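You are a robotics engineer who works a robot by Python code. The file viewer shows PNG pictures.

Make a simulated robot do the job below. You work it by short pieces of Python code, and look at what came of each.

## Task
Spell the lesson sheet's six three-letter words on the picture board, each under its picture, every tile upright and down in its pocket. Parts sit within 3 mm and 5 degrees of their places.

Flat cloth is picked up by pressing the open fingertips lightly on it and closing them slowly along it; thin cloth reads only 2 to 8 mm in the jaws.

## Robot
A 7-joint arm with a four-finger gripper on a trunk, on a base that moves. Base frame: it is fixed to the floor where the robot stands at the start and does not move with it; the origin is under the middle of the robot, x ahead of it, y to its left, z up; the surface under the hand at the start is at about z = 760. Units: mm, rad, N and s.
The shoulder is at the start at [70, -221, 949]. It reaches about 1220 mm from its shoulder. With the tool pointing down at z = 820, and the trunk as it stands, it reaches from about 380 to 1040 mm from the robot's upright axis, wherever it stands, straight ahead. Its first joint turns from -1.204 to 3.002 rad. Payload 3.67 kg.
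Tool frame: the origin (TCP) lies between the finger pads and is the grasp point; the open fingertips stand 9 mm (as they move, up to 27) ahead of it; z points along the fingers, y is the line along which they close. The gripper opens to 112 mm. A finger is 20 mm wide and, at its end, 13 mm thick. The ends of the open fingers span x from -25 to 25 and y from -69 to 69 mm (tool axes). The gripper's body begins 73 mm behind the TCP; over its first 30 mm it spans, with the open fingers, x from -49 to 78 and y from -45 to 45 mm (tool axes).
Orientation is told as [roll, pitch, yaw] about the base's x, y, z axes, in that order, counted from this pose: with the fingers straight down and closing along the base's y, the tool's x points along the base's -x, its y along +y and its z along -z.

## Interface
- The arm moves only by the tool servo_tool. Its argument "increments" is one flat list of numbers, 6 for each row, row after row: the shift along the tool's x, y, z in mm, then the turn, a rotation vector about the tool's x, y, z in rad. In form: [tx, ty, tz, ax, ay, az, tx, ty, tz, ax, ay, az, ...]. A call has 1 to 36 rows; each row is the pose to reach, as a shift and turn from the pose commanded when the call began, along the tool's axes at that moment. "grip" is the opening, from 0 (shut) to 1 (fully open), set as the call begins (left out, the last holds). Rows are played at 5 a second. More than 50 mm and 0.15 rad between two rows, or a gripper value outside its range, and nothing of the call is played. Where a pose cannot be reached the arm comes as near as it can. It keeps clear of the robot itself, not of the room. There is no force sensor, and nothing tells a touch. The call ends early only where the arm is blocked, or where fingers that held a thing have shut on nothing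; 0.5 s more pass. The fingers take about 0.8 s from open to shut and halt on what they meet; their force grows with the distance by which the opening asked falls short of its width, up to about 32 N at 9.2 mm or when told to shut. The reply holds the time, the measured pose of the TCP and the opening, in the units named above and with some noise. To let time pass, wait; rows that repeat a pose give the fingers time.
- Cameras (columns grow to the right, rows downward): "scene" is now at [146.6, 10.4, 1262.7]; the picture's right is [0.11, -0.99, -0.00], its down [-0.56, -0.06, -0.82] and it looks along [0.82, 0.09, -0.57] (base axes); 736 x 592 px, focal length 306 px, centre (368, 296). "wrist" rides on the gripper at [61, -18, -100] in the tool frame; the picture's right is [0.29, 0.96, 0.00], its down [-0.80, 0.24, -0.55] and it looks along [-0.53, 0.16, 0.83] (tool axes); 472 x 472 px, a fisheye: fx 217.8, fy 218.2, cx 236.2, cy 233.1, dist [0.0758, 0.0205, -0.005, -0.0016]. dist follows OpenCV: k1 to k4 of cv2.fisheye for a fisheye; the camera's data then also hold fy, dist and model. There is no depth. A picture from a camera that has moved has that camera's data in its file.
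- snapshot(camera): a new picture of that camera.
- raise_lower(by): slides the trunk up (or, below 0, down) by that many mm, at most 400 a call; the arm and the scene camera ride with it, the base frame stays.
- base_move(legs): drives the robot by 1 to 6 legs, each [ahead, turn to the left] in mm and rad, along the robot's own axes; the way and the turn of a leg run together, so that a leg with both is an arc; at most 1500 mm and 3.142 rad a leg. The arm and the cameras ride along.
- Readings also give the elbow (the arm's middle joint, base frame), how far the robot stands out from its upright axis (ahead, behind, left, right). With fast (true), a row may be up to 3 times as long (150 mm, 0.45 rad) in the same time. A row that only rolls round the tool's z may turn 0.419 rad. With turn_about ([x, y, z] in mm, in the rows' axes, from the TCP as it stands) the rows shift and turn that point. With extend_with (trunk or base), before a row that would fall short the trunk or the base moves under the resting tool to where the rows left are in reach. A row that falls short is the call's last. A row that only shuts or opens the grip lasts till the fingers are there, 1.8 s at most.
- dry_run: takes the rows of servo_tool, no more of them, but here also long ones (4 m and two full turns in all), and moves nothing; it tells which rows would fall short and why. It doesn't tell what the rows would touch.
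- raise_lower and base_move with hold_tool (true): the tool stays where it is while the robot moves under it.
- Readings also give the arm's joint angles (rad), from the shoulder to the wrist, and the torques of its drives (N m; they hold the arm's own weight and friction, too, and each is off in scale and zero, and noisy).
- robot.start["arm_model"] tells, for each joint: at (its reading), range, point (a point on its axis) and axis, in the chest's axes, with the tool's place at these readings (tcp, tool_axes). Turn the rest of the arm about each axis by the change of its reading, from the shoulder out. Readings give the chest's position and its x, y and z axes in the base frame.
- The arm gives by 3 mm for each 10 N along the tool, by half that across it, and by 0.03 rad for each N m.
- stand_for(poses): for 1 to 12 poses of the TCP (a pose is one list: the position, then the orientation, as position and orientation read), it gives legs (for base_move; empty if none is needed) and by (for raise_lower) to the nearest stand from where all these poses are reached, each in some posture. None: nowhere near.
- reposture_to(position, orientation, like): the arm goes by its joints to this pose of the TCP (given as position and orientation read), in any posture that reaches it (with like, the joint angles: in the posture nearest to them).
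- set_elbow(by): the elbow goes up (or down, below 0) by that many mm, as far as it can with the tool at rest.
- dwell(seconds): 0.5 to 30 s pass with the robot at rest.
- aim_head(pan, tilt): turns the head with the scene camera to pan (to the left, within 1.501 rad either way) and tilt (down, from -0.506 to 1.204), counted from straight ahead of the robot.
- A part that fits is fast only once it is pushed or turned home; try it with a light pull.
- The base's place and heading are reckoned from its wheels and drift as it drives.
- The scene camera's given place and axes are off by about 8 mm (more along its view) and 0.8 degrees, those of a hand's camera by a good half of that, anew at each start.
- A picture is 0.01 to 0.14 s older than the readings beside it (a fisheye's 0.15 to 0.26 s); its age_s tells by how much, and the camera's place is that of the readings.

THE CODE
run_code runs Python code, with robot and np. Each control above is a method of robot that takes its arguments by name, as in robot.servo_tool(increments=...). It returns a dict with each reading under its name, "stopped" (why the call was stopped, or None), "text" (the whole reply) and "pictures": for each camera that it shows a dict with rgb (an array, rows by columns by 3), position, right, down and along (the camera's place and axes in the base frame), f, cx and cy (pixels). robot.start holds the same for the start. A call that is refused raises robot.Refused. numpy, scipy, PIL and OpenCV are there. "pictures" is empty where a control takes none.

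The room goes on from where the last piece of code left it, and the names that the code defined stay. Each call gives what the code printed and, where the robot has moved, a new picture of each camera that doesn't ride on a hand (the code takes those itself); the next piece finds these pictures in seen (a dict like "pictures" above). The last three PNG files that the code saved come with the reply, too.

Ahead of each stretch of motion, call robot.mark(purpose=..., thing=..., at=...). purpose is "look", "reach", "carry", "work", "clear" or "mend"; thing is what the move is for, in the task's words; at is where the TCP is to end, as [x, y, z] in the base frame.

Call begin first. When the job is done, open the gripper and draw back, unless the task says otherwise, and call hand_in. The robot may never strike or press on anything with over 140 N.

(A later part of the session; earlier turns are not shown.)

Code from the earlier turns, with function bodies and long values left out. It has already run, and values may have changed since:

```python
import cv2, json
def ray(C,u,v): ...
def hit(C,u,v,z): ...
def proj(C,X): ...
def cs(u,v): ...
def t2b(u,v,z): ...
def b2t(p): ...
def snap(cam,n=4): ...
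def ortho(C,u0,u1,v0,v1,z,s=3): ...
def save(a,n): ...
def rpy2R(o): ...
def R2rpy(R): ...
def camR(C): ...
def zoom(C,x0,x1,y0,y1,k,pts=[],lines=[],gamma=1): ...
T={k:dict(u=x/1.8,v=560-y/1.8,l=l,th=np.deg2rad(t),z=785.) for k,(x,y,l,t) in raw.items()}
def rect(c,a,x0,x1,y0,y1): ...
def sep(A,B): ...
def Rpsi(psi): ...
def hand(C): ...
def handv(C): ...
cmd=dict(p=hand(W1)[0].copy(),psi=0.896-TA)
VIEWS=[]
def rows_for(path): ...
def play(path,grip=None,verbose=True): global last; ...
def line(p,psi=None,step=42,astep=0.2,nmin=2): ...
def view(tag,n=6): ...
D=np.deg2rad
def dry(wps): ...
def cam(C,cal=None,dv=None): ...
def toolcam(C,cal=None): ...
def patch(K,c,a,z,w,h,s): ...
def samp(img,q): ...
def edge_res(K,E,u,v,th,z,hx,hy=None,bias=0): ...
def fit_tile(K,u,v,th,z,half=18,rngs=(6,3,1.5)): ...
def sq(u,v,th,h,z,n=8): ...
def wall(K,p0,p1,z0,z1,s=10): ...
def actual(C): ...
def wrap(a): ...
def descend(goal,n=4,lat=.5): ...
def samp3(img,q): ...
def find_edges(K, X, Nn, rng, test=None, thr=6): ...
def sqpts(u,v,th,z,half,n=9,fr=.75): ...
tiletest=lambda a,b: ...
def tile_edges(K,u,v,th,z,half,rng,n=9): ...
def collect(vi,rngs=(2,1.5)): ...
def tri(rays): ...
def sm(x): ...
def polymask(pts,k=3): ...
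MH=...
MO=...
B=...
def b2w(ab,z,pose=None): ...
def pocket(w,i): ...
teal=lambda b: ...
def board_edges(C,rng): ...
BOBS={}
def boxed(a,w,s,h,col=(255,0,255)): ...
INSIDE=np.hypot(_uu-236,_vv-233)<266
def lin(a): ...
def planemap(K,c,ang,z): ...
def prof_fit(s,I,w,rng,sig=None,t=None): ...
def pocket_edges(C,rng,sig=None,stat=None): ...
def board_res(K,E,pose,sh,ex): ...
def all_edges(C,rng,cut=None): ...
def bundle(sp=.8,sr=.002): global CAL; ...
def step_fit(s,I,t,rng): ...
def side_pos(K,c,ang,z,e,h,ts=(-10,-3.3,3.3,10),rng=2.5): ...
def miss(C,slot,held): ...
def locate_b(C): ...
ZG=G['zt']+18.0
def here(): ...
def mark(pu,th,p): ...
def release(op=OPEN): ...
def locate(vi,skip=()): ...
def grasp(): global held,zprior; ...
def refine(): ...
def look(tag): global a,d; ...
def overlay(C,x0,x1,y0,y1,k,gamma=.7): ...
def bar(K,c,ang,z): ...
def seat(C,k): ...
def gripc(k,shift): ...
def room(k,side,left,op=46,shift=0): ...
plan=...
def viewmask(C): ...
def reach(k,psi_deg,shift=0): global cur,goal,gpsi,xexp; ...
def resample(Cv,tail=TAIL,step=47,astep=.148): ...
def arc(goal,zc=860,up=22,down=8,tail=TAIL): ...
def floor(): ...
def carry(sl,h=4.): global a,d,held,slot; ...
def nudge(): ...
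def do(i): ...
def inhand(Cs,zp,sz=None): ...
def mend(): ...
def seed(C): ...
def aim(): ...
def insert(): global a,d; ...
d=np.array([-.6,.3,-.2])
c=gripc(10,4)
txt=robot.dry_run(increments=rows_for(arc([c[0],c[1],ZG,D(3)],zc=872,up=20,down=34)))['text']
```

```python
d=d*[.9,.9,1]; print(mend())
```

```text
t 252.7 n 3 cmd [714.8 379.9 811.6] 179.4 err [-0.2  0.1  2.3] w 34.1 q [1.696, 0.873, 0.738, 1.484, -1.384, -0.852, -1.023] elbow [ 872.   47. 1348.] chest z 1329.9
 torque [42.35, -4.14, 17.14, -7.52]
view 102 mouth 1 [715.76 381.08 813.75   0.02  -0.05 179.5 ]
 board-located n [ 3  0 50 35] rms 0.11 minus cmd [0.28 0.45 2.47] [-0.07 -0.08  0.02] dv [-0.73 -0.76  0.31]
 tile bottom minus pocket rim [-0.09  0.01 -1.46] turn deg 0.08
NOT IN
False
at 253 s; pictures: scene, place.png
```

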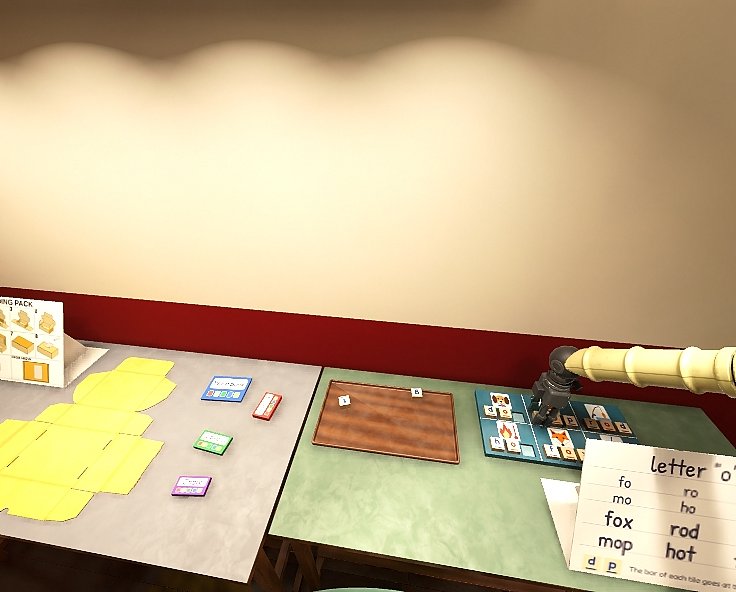

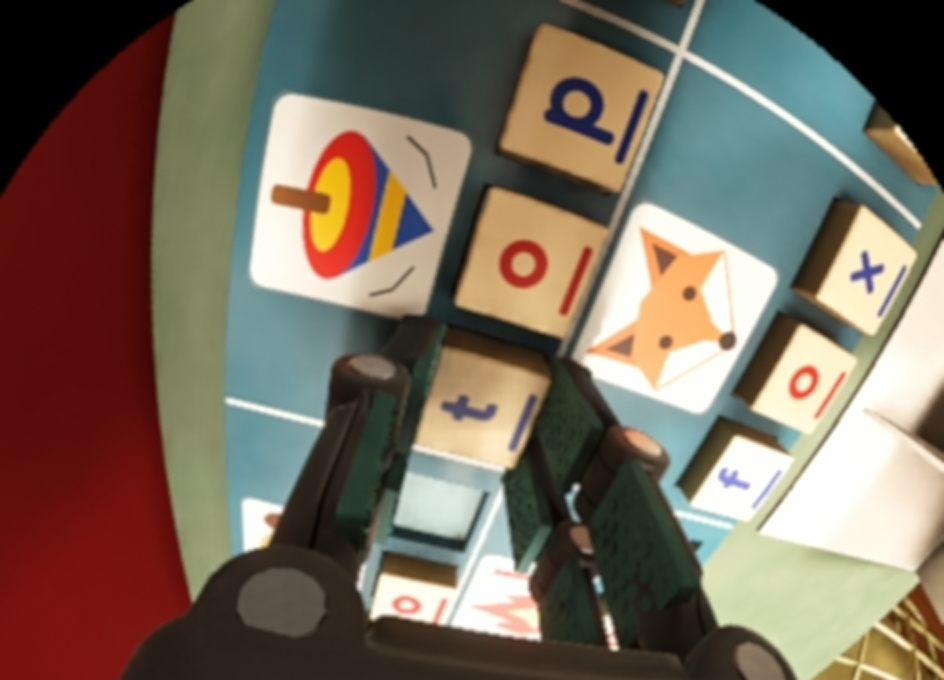

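```python
mark('carry','tile t',cmd['p']-[0,0,6]); ok=floor(); print(ok)
def aim():
    e1=(actual(VIEWS[-1])[0]-cmd['p'])[:2]; ep=np.array([-.25,.05])+np.array([.65,.2])*e1
    return np.r_[d[:2]+ep-e1,0],e1
if ok: do(10)
```

```text
in hand x,y [ 4.28 -0.2 ] z 17.31 bar [10.    1.13 -0.14] y edge 16.44 bottom edge 15.99
t 253.2 n 2 cmd [714.8 379.9 805.7] 179.4 err [-0.9  1.   2.7] w 34.1 q [1.689, 0.869, 0.737, 1.478, -1.382, -0.843, -1.023] elbow [ 871.   48. 1347.] chest z 1330.0
 torque [38.45, -2.92, 14.71, -5.7]
view 103 floor 1 [715.73 380.69 808.62  -0.09  -0.04 179.51]
 board-located n [ 3  2 49 34] rms 0.12 minus cmd [ 0.29 -0.09  2.64] [-0.08 -0.1   0.04] dv [-0.63 -0.91 -0.33]
 tile bottom minus pocket rim [-0.03 -0.52 -7.23] turn deg 0.09
 in hand x,y [ 4.27 -0.2 ] z 17.31 bar [10.01  1.12 -0.21] y edge 16.44 bottom edge 15.8
True
t 253.8 n 1 cmd [714.8 379.9 805.7] 179.4 err [ 0.5 -0.3  1.9] w 46.1 q [1.688, 0.869, 0.735, 1.478, -1.384, -0.84, -1.023] elbow [ 869.   48. 1346.] chest z 1329.9
t 257.3 n 15 cmd [335.4 425.6 819. ] 187.0 err [-0.1  0.2  3.3] w 46.1 q [1.628, 0.346, 0.857, 1.395, -1.354, -0.906, -0.698] elbow [ 636.  183. 1334.] chest z 1329.4
view 104 over 4 [ 335.44  426.96  820.82    0.16    0.03 -173.44]
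 tray-located [4] rms 0.25 [337.71 426.05 821.27] minus cmd [2.29 0.41 2.29] [ 0.06  0.01 -0.27]
 bar seen minus map [ 0.13 -0.1 ] [10.13  1.21  0.03]
t 258.1 n 3 cmd [334.4 425.1 800.1] 187.0 err [-0.1  0.2  2.2] w 46.1 q [1.604, 0.33, 0.848, 1.367, -1.354, -0.888, -0.714] elbow [ 628.  190. 1319.] chest z 1329.4
t 259.4 n 1 cmd [334.4 425.1 800.1] 187.0 err [0.2 0.3 2. ] w 33.9 q [1.604, 0.332, 0.848, 1.367, -1.354, -0.885, -0.714] elbow [ 629.  186. 1322.] chest z 1329.4
view 105 grip 4 [ 334.43  425.37  801.54    0.06   -0.2  -172.96]
 tray-located [] rms 0.0 [334.67 425.16 801.5 ] minus cmd [0.29 0.03 1.42] [ 0.02 -0.08 -0.07]
 in hand x,y [4.18 0.15] z 17.66 bar [10.13  1.21  0.26] y edge 16.47 bottom edge 16.69
t 265.9 n 31 cmd [663.7 381.5 819.1] -0.5 err [-1.3  0.5  0.2] w 33.9 q [1.862, 0.637, 0.394, 1.525, -1.105, -0.637, 2.117] elbow [ 786.  109. 1419.] chest z 1329.5
view 106 rim 4 [664.02 383.39 819.46  -0.13  -0.19  -0.62]
 board-located n [ 6  3 60 22] rms 0.09 minus cmd [-0.47 -0.44  0.3 ] [-0.15 -0.24 -0.03] dv [-0.81 -2.32 -0.09]
 in hand x,y [4.17 0.07] z 17.58 bar [10.3   1.41  0.99] y edge 16.52 bottom edge 16.72
 tile bottom minus pocket rim [ 0.1  -0.16  3.54] turn deg 0.07
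t 267.1 n 3 cmd [663.7 381.3 812.7] -0.6 err [-0.1  0.9 -0. ] w 33.9 q [1.852, 0.634, 0.393, 1.52, -1.103, -0.628, 2.115] elbow [ 783.  112. 1416.] chest z 1329.5
 torque 45.56 [45.51, -6.02, 10.89, -8.04]
view 107 mouth 4 [664.84 382.09 812.58  -0.11  -0.2   -0.55]
 board-located n [ 6  3 58 21] rms 0.09 minus cmd [ 0.44 -0.21 -0.19] [-0.12 -0.18  0.  ] dv [-0.73 -1.03 -0.04]
 tile bottom minus pocket rim [ 0.96 -0.15 -3.29] turn deg 0.06
 in hand x,y [4.18 0.08] z 17.61 bar [10.26  1.41  0.83] y edge 16.54 bottom edge 16.67
t 268.2 n 2 cmd [663.1 381.4 808.6] -0.6 err [0.6 0.4 0.9] w 33.9 q [1.847, 0.63, 0.393, 1.515, -1.103, -0.625, 2.115] elbow [ 783.  115. 1410.] chest z 1328.4
 torque [45.8, -6.38, 12.52, -9.33]
view 108 floor 4 [663.48 381.53 808.68  -0.14  -0.31  -0.53]
 board-located n [ 6  3 57 21] rms 0.09 minus cmd [ 0.06 -0.16  0.44] [-0.12 -0.22  0.01] dv [-0.33 -0.33  0.39]
 tile bottom minus pocket rim [ 0.02 -0.01 -6.77] turn deg 0.08
 in hand x,y [4.19 0.09] z 17.61 bar [10.28  1.4   0.68] y edge 16.53 bottom edge nan
SEATED
at 268 s; pictures: scene, pick.png, place.png
```

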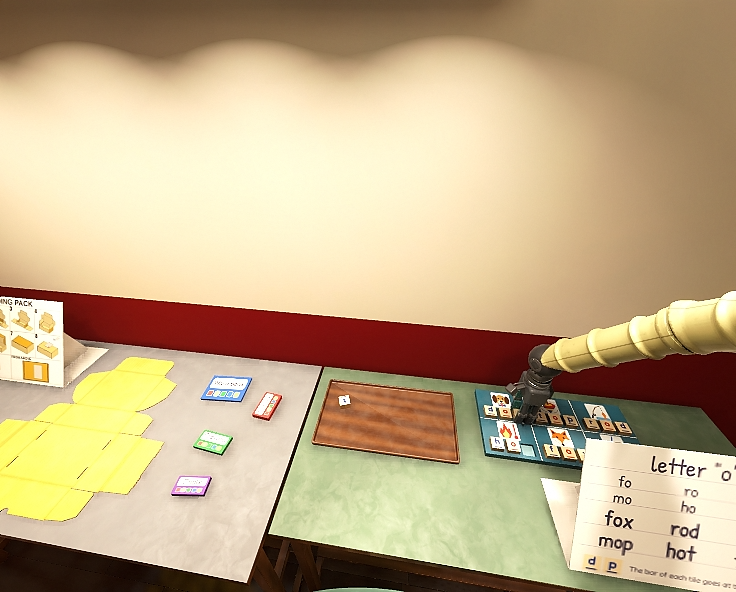

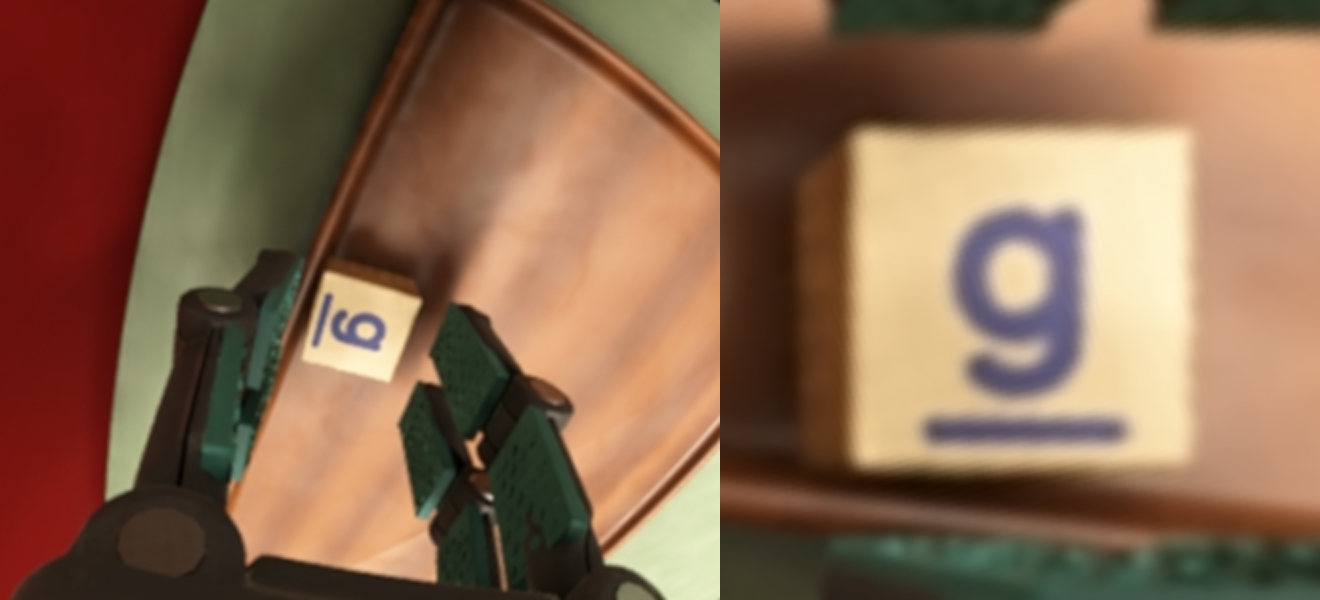

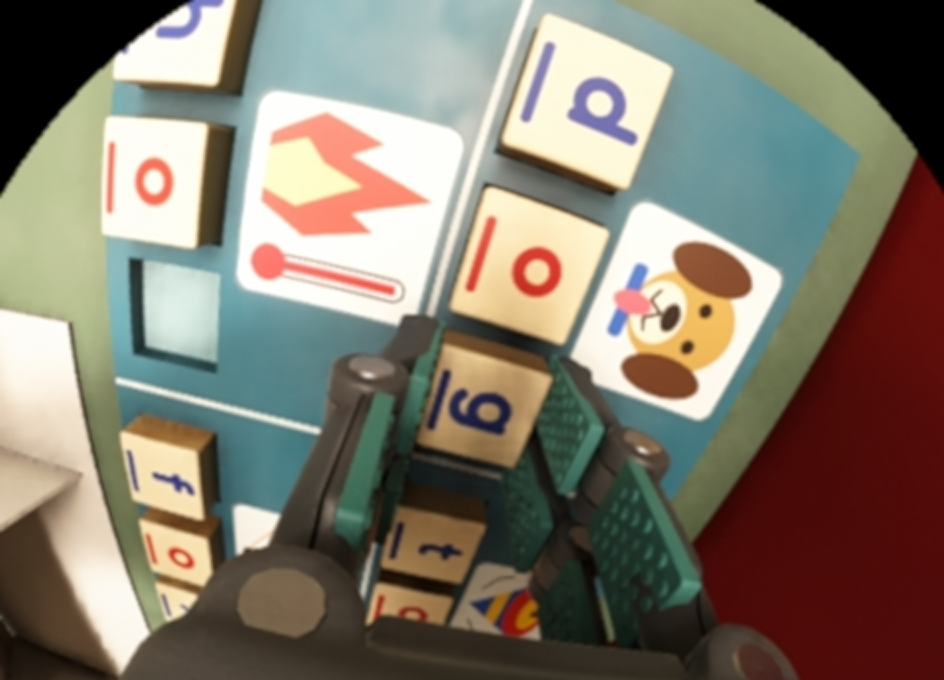

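```python
plan[12]=(6,20,('hot',2),4); do(12)
```

```text
t 268.8 n 1 cmd [663.1 381.4 808.6] -0.6 err [-0.6  0.7  2.9] w 46.5 q [1.845, 0.635, 0.4, 1.513, -1.096, -0.627, 2.103] elbow [ 785.  114. 1412.] chest z 1328.4
t 273.0 n 18 cmd [100.4 359.  819. ] 20.2 err [-1.2  2.   0.9] w 46.5 q [1.717, -0.113, 0.672, 1.306, -1.056, -0.77, 2.381] elbow [ 403.  191. 1376.] chest z 1327.9
view 109 over 6 [100.39 360.36 820.03   0.12  -0.08  20.05]
 tray-located [6] rms 0.27 [ 98.86 361.97 819.  ] minus cmd [-1.59  3.01  0.02] [ 0.06 -0.01 -0.16]
 bar seen minus map [ 0.3  -0.25] [10.07  1.41  0.31]
t 274.7 n 3 cmd [101.7 356.7 801.4] 20.3 err [-0.8 -0.1  2.6] w 46.5 q [1.696, -0.122, 0.653, 1.297, -1.059, -0.747, 2.384] elbow [ 399.  193. 1363.] chest z 1327.9
t 275.5 n 1 cmd [101.7 356.7 801.4] 20.3 err [-0.8  0.4  2.3] w 34.6 q [1.696, -0.12, 0.653, 1.295, -1.058, -0.747, 2.382] elbow [ 399.  193. 1363.] chest z 1327.9
view 110 grip 6 [101.73 358.16 801.11   0.14  -0.06  20.06]
 tray-located [] rms 0.0 [101.94 357.03 802.47] minus cmd [0.25 0.36 1.03] [ 0.06 -0.02 -0.19]
 in hand x,y [-3.54 -0.29] z 17.96 bar [10.09  1.44  0.72] y edge 16.54 bottom edge 16.64
t 281.5 n 28 cmd [661.8 273.8 819.4] 179.5 err [ 0.6 -0.7  1.2] w 34.6 q [1.869, 0.88, 0.513, 1.81, -1.559, -0.73, -0.703] elbow [ 880.   33. 1399.] chest z 1328.3
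view 111 rim 6 [663.32 274.7  820.36  -0.15  -0.01 179.24]
 board-located n [ 0  0 42 51] rms 0.08 minus cmd [ 1.68 -0.78  0.74] [-0.11 -0.01 -0.29] dv [ 0.18 -1.65 -0.24]
 in hand x,y [-3.52 -0.34] z 17.93 bar [10.08  1.24  0.32] y edge 16.63 bottom edge 16.65
 tile bottom minus pocket rim [2.07 0.13 3.96] turn deg -0.19
t 282.4 n 3 cmd [660.6 273.  812.6] 179.6 err [-1.2  0.5  0.6] w 34.6 q [1.859, 0.873, 0.511, 1.806, -1.564, -0.719, -0.695] elbow [ 879.   37. 1397.] chest z 1329.0
 torque 37.21 [36.9, -6.54, 15.0, -3.67]
view 112 mouth 6 [661.45 273.51 813.16  -0.12   0.19 179.24]
 board-located n [ 0  0 38 53] rms 0.08 minus cmd [ 0.83 -0.41  1.66] [-0.19  0.05 -0.4 ] dv [-0.03 -0.9   1.12]
 tile bottom minus pocket rim [ 0.03 -0.25 -1.88] turn deg -0.21
 in hand x,y [-3.5  -0.33] z 17.94 bar [10.08  1.24  0.27] y edge 16.64 bottom edge 16.34
t 283.0 n 2 cmd [660.6 273.2 807.1] 179.6 err [0.2 0.5 2.8] w 34.6 q [1.85, 0.866, 0.511, 1.798, -1.562, -0.714, -0.695] elbow [ 873.   41. 1394.] chest z 1329.1
 torque [34.25, -7.6, 14.21, -3.59]
view 113 floor 6 [661.64 273.49 809.    -0.14   0.24 179.16]
 board-located n [ 0  0 37 49] rms 0.08 minus cmd [ 1.22 -0.17  2.42] [-0.21  0.04 -0.41] dv [ 0.15 -0.49  0.51]
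 tile bottom minus pocket rim [ 0.39  0.15 -6.64] turn deg -0.22
 in hand x,y [-3.51 -0.33] z 17.94 bar [10.06  1.24  0.3 ] y edge 16.63 bottom edge 18.16
SEATED
at 283 s; pictures: scene, pick.png, place.png
```

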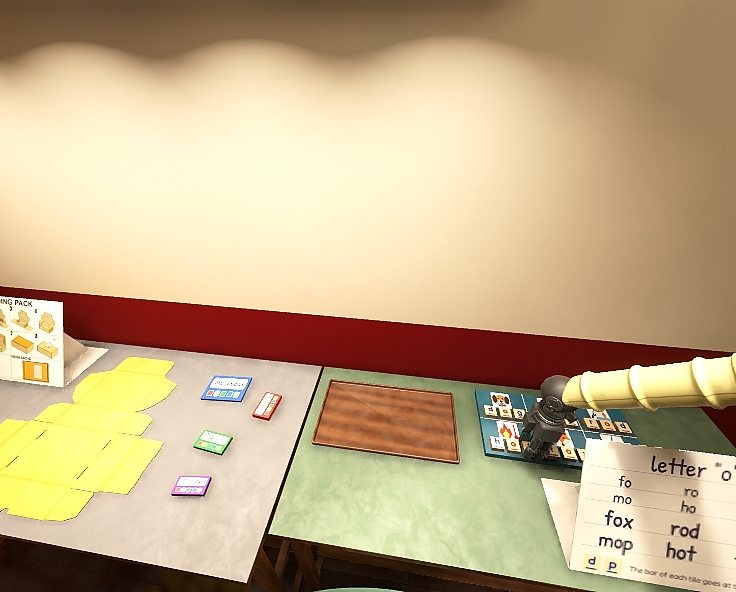

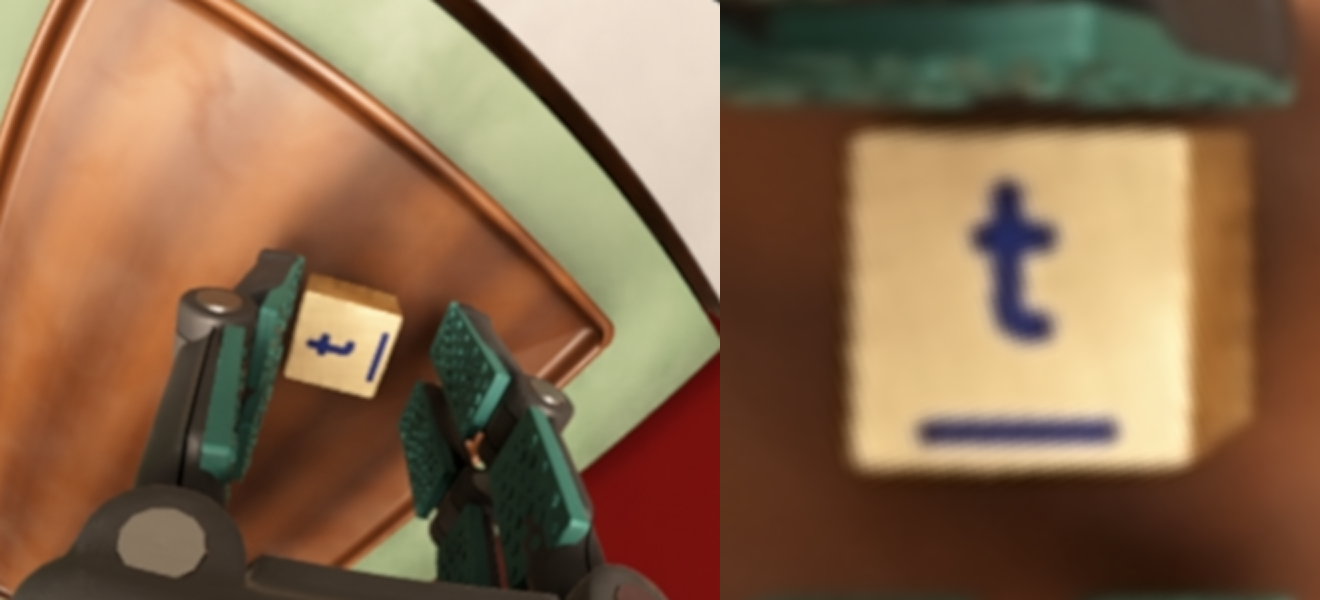

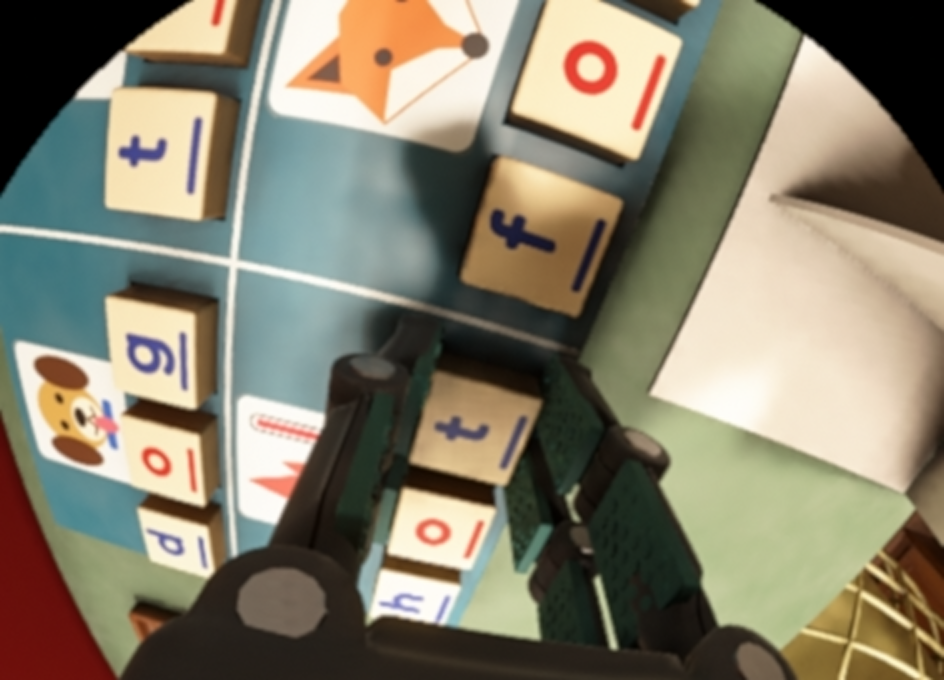

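```python
release()
g=np.array([715,345,1060,D(105)]); mark('clear','picture board',g)
a0=here(); a1=a0+[0,0,25,0]; c1=a0+[0,0,130,0]; s_=np.linspace(0,1,200)[:,None]
play(resample(np.vstack([a0,(1-s_)**2*a1+2*s_*(1-s_)*c1+s_**2*g])),grip=1.)
C=view('end',8); locate_b(C); K=cam(C)
save(patch(K,b2w([191.7,85],0),B['pose'][2],B['pose'][3]+14.2,240,125,3.5),'final.png'); save(zoom(C,0,472,0,340,3),'w.png')
```

```text
t 283.7 n 1 cmd [660.6 273.2 807.1] 179.6 err [ 0.3 -0.7  0.9] w 46.3 q [1.847, 0.866, 0.511, 1.796, -1.562, -0.71, -0.696] elbow [ 869.   43. 1394.] chest z 1328.9
t 287.6 n 15 cmd [ 715.  345. 1060.] 105.0 err [-0.4  0.8  0.3] w 111.7 q [2.264, 0.937, 0.494, 1.749, -1.222, -1.054, 0.272] elbow [ 902.  -37. 1508.] chest z 1328.5
view 114 end [ 715.68  345.85 1058.99    0.18    0.06  104.94]
 board-located n [  0   0 118  65] rms 0.12 minus cmd [-1.64 -0.21 -0.21] [ 0.07  0.03 -0.03] dv [-2.32 -1.06  0.8 ]
at 288 s; pictures: scene, final.png, w.png
```

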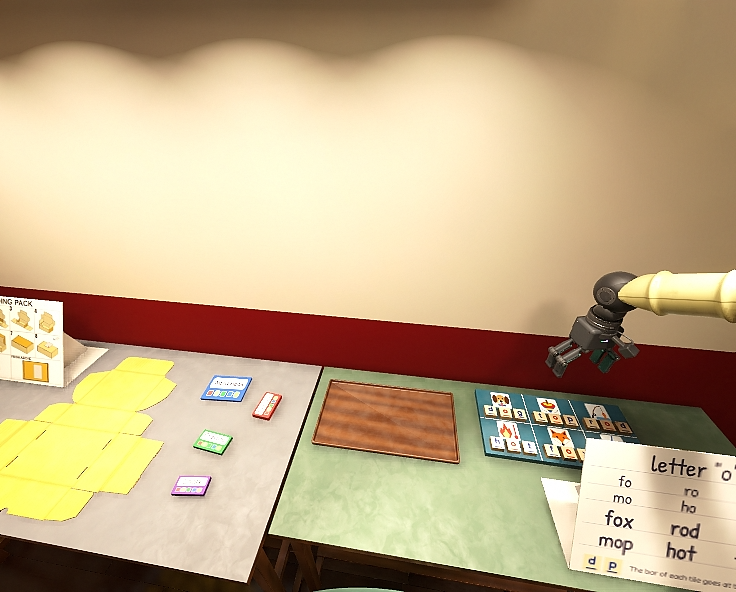

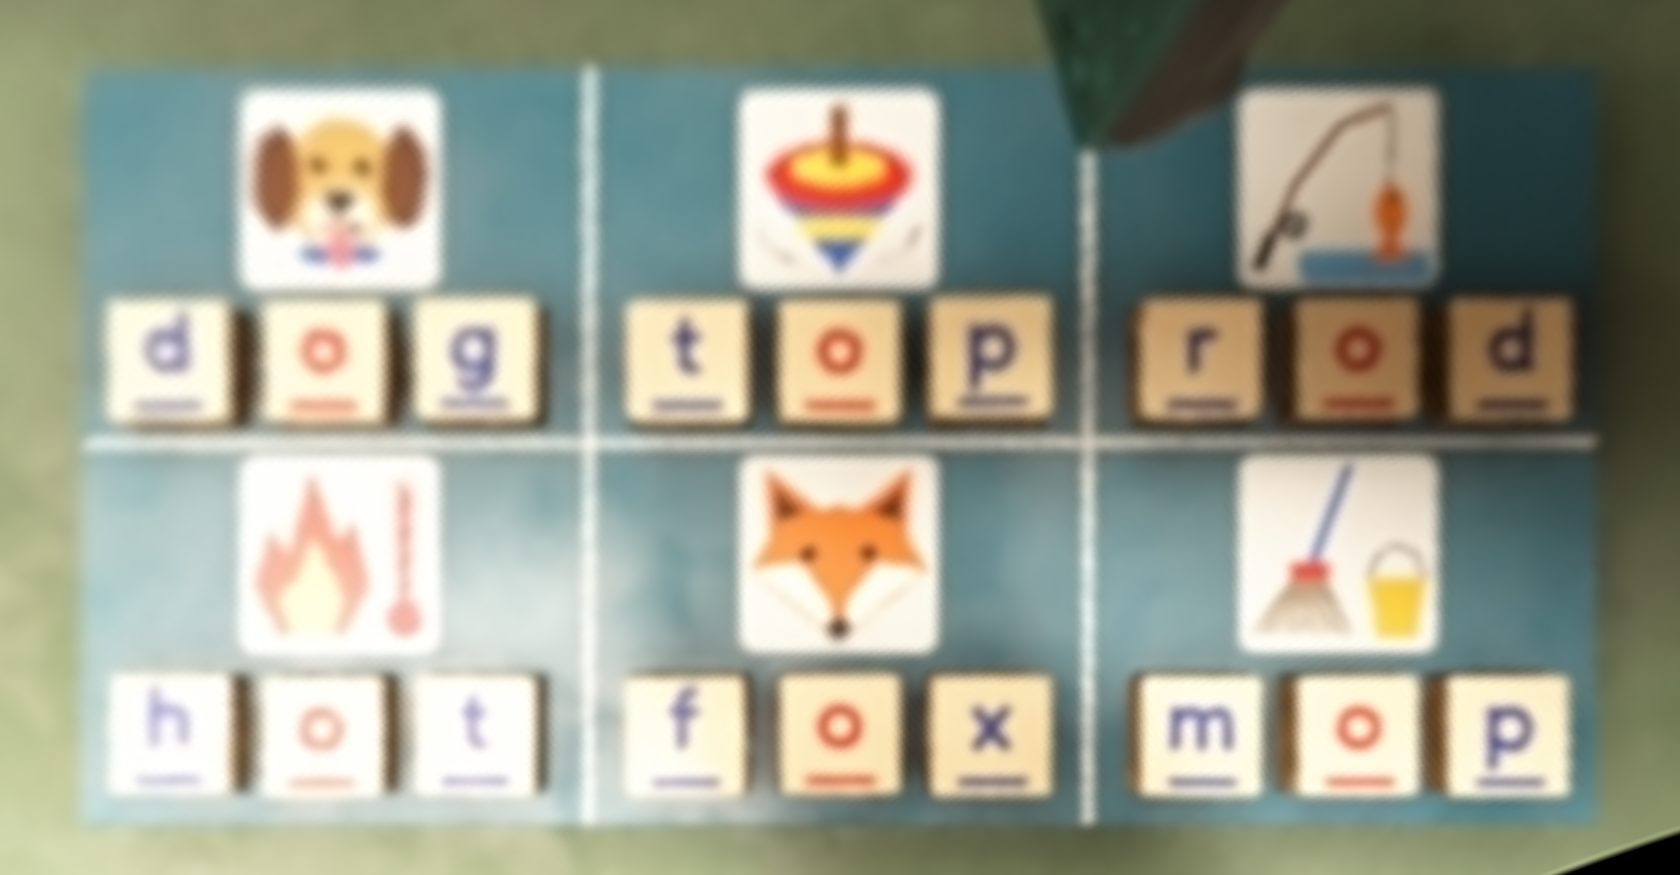

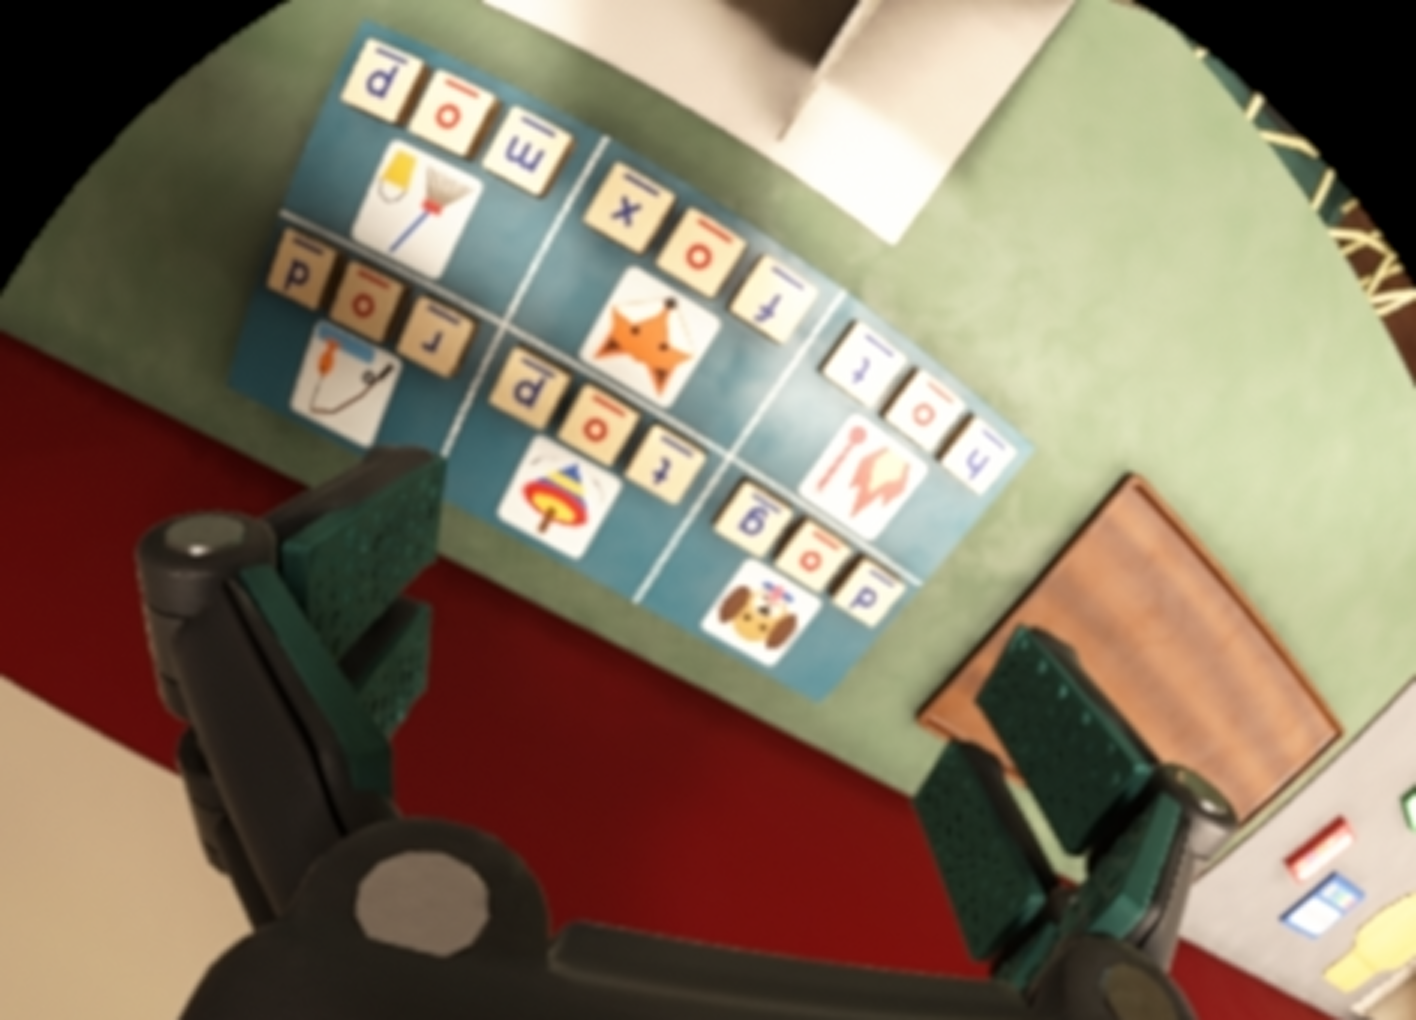

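```python
for k,t in sorted(T.items(),key=lambda kt:kt[1]['at']):
    p=pocket(*t['at']); an=B['pose'][2]+np.pi/2; e=np.array([np.cos(an),np.sin(an),0]); n=np.array([-e[1],e[0],0]); rays=[]; angs=[]
    for vi,C in enumerate(VIEWS):
        if vi not in BOBS or C['state'][k]!=t['at'] or not C['tag'].startswith(('floor','end')): continue
        K=cam(C); X=p+[0,0,14.2]-13.27*e; q=proj(K,np.array([X-13*n,X,X+13*n])).round().astype(int)
        if (q<6).any() or (q>465).any() or not INSIDE[q[:,1],q[:,0]].all(): continue
        M=cv2.dilate(MO if C['tag']=='end' else MH,np.ones((15,15),np.uint8))
        if M[q[:,1],q[:,0]].any() or np.linalg.norm((X-K['position'])[:2])>1.4*(K['position'][2]-X[2]): continue
        try: b=bar(K,p,an,p[2]+14.2)
        except Exception: continue
        if abs(b[2]-10.1)>.8: continue
        Y=p+[0,0,14.2]+e*b[0]+n*b[1]; dd=Y-K['position']; rays.append((K['position'],dd/np.linalg.norm(dd))); angs.append(b[4])
    print(t['at'],t['l'],'views',len(rays),'off',((tri(rays) if len(rays)>1 else Y)-X).round(1),'turn',np.median(angs).round(1))
S3=snap('scene',6); save(zoom(S3,465,650,380,475,9),'s.png')
print('sheet foot',hit(cam(VIEWS[-1]),895/3,244/3,761).round(1))
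```

```text
('dog', 0) d views 4 off [-0.3 -0.3 -0. ] turn 0.2
('dog', 1) o views 3 off [ 0.5 -0.4  0.1] turn -0.2
('dog', 2) g views 2 off [-0.2  0.4 -0.1] turn -0.4
('fox', 0) f views 11 off [-0.1 -0.3 -0.1] turn 0.3
('fox', 1) o views 5 off [ 0.5  0.2 -0.1] turn 0.0
('fox', 2) x views 5 off [-0.1 -0.1 -0.1] turn 0.0
('hot', 0) h views 1 off [0.5 0.7 0. ] turn -0.4
('hot', 1) o views 3 off [ 0.2 -0.2 -0. ] turn 0.3
('hot', 2) t views 1 off [-0.2  0.1  0. ] turn 0.5
('mop', 0) m views 1 off [-0.4 -0.2  0. ] turn -0.1
('mop', 1) o views 4 off [ 0.8 -0.3 -0.1] turn 0.0
('mop', 2) p views 3 off [-0.1 -0.4  0.4] turn 0.1
('rod', 0) r views 2 off [-0.7 -0.1 -0.2] turn -0.5
('rod', 1) o views 3 off [ 0.5  0.  -0.1] turn 0.1
('rod', 2) d views 1 off [ 0.5 -0.3  0. ] turn 0.3
('top', 0) t views 2 off [ 0.3 -0.5 -0. ] turn 0.2
('top', 1) o views 2 off [ 0.1 -0.5  0.2] turn -0.1
('top', 2) p views 6 off [0.  0.6 0.1] turn 0.2
sheet foot [675.6 205.6 761. ]
at 288 s; pictures: s.png
```

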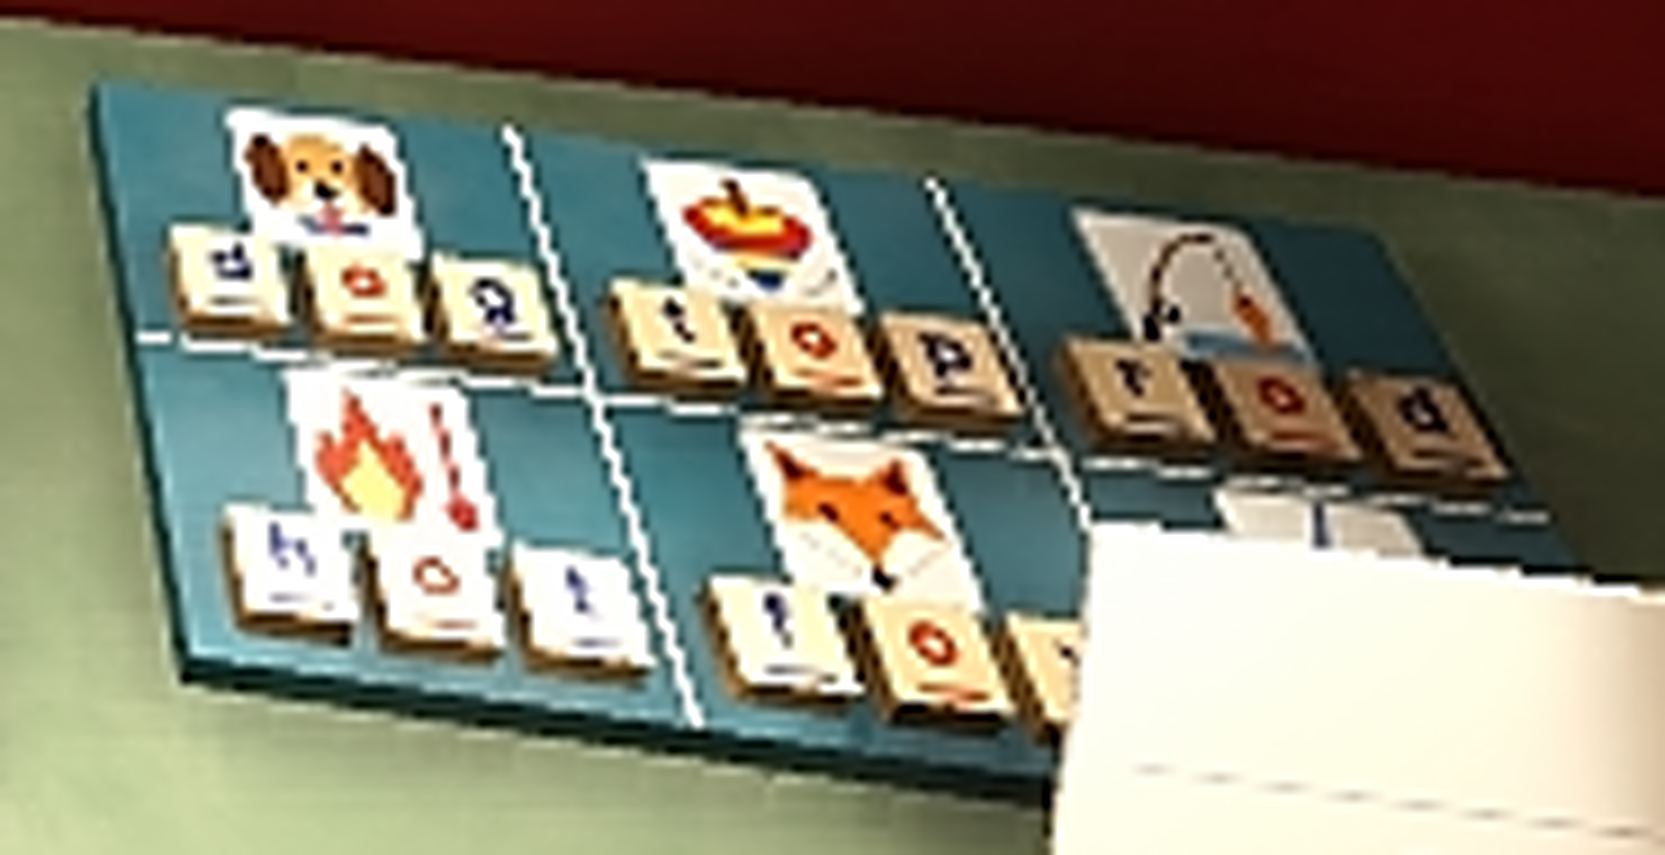

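Request:
hand_in()

```text
Handed in.
```

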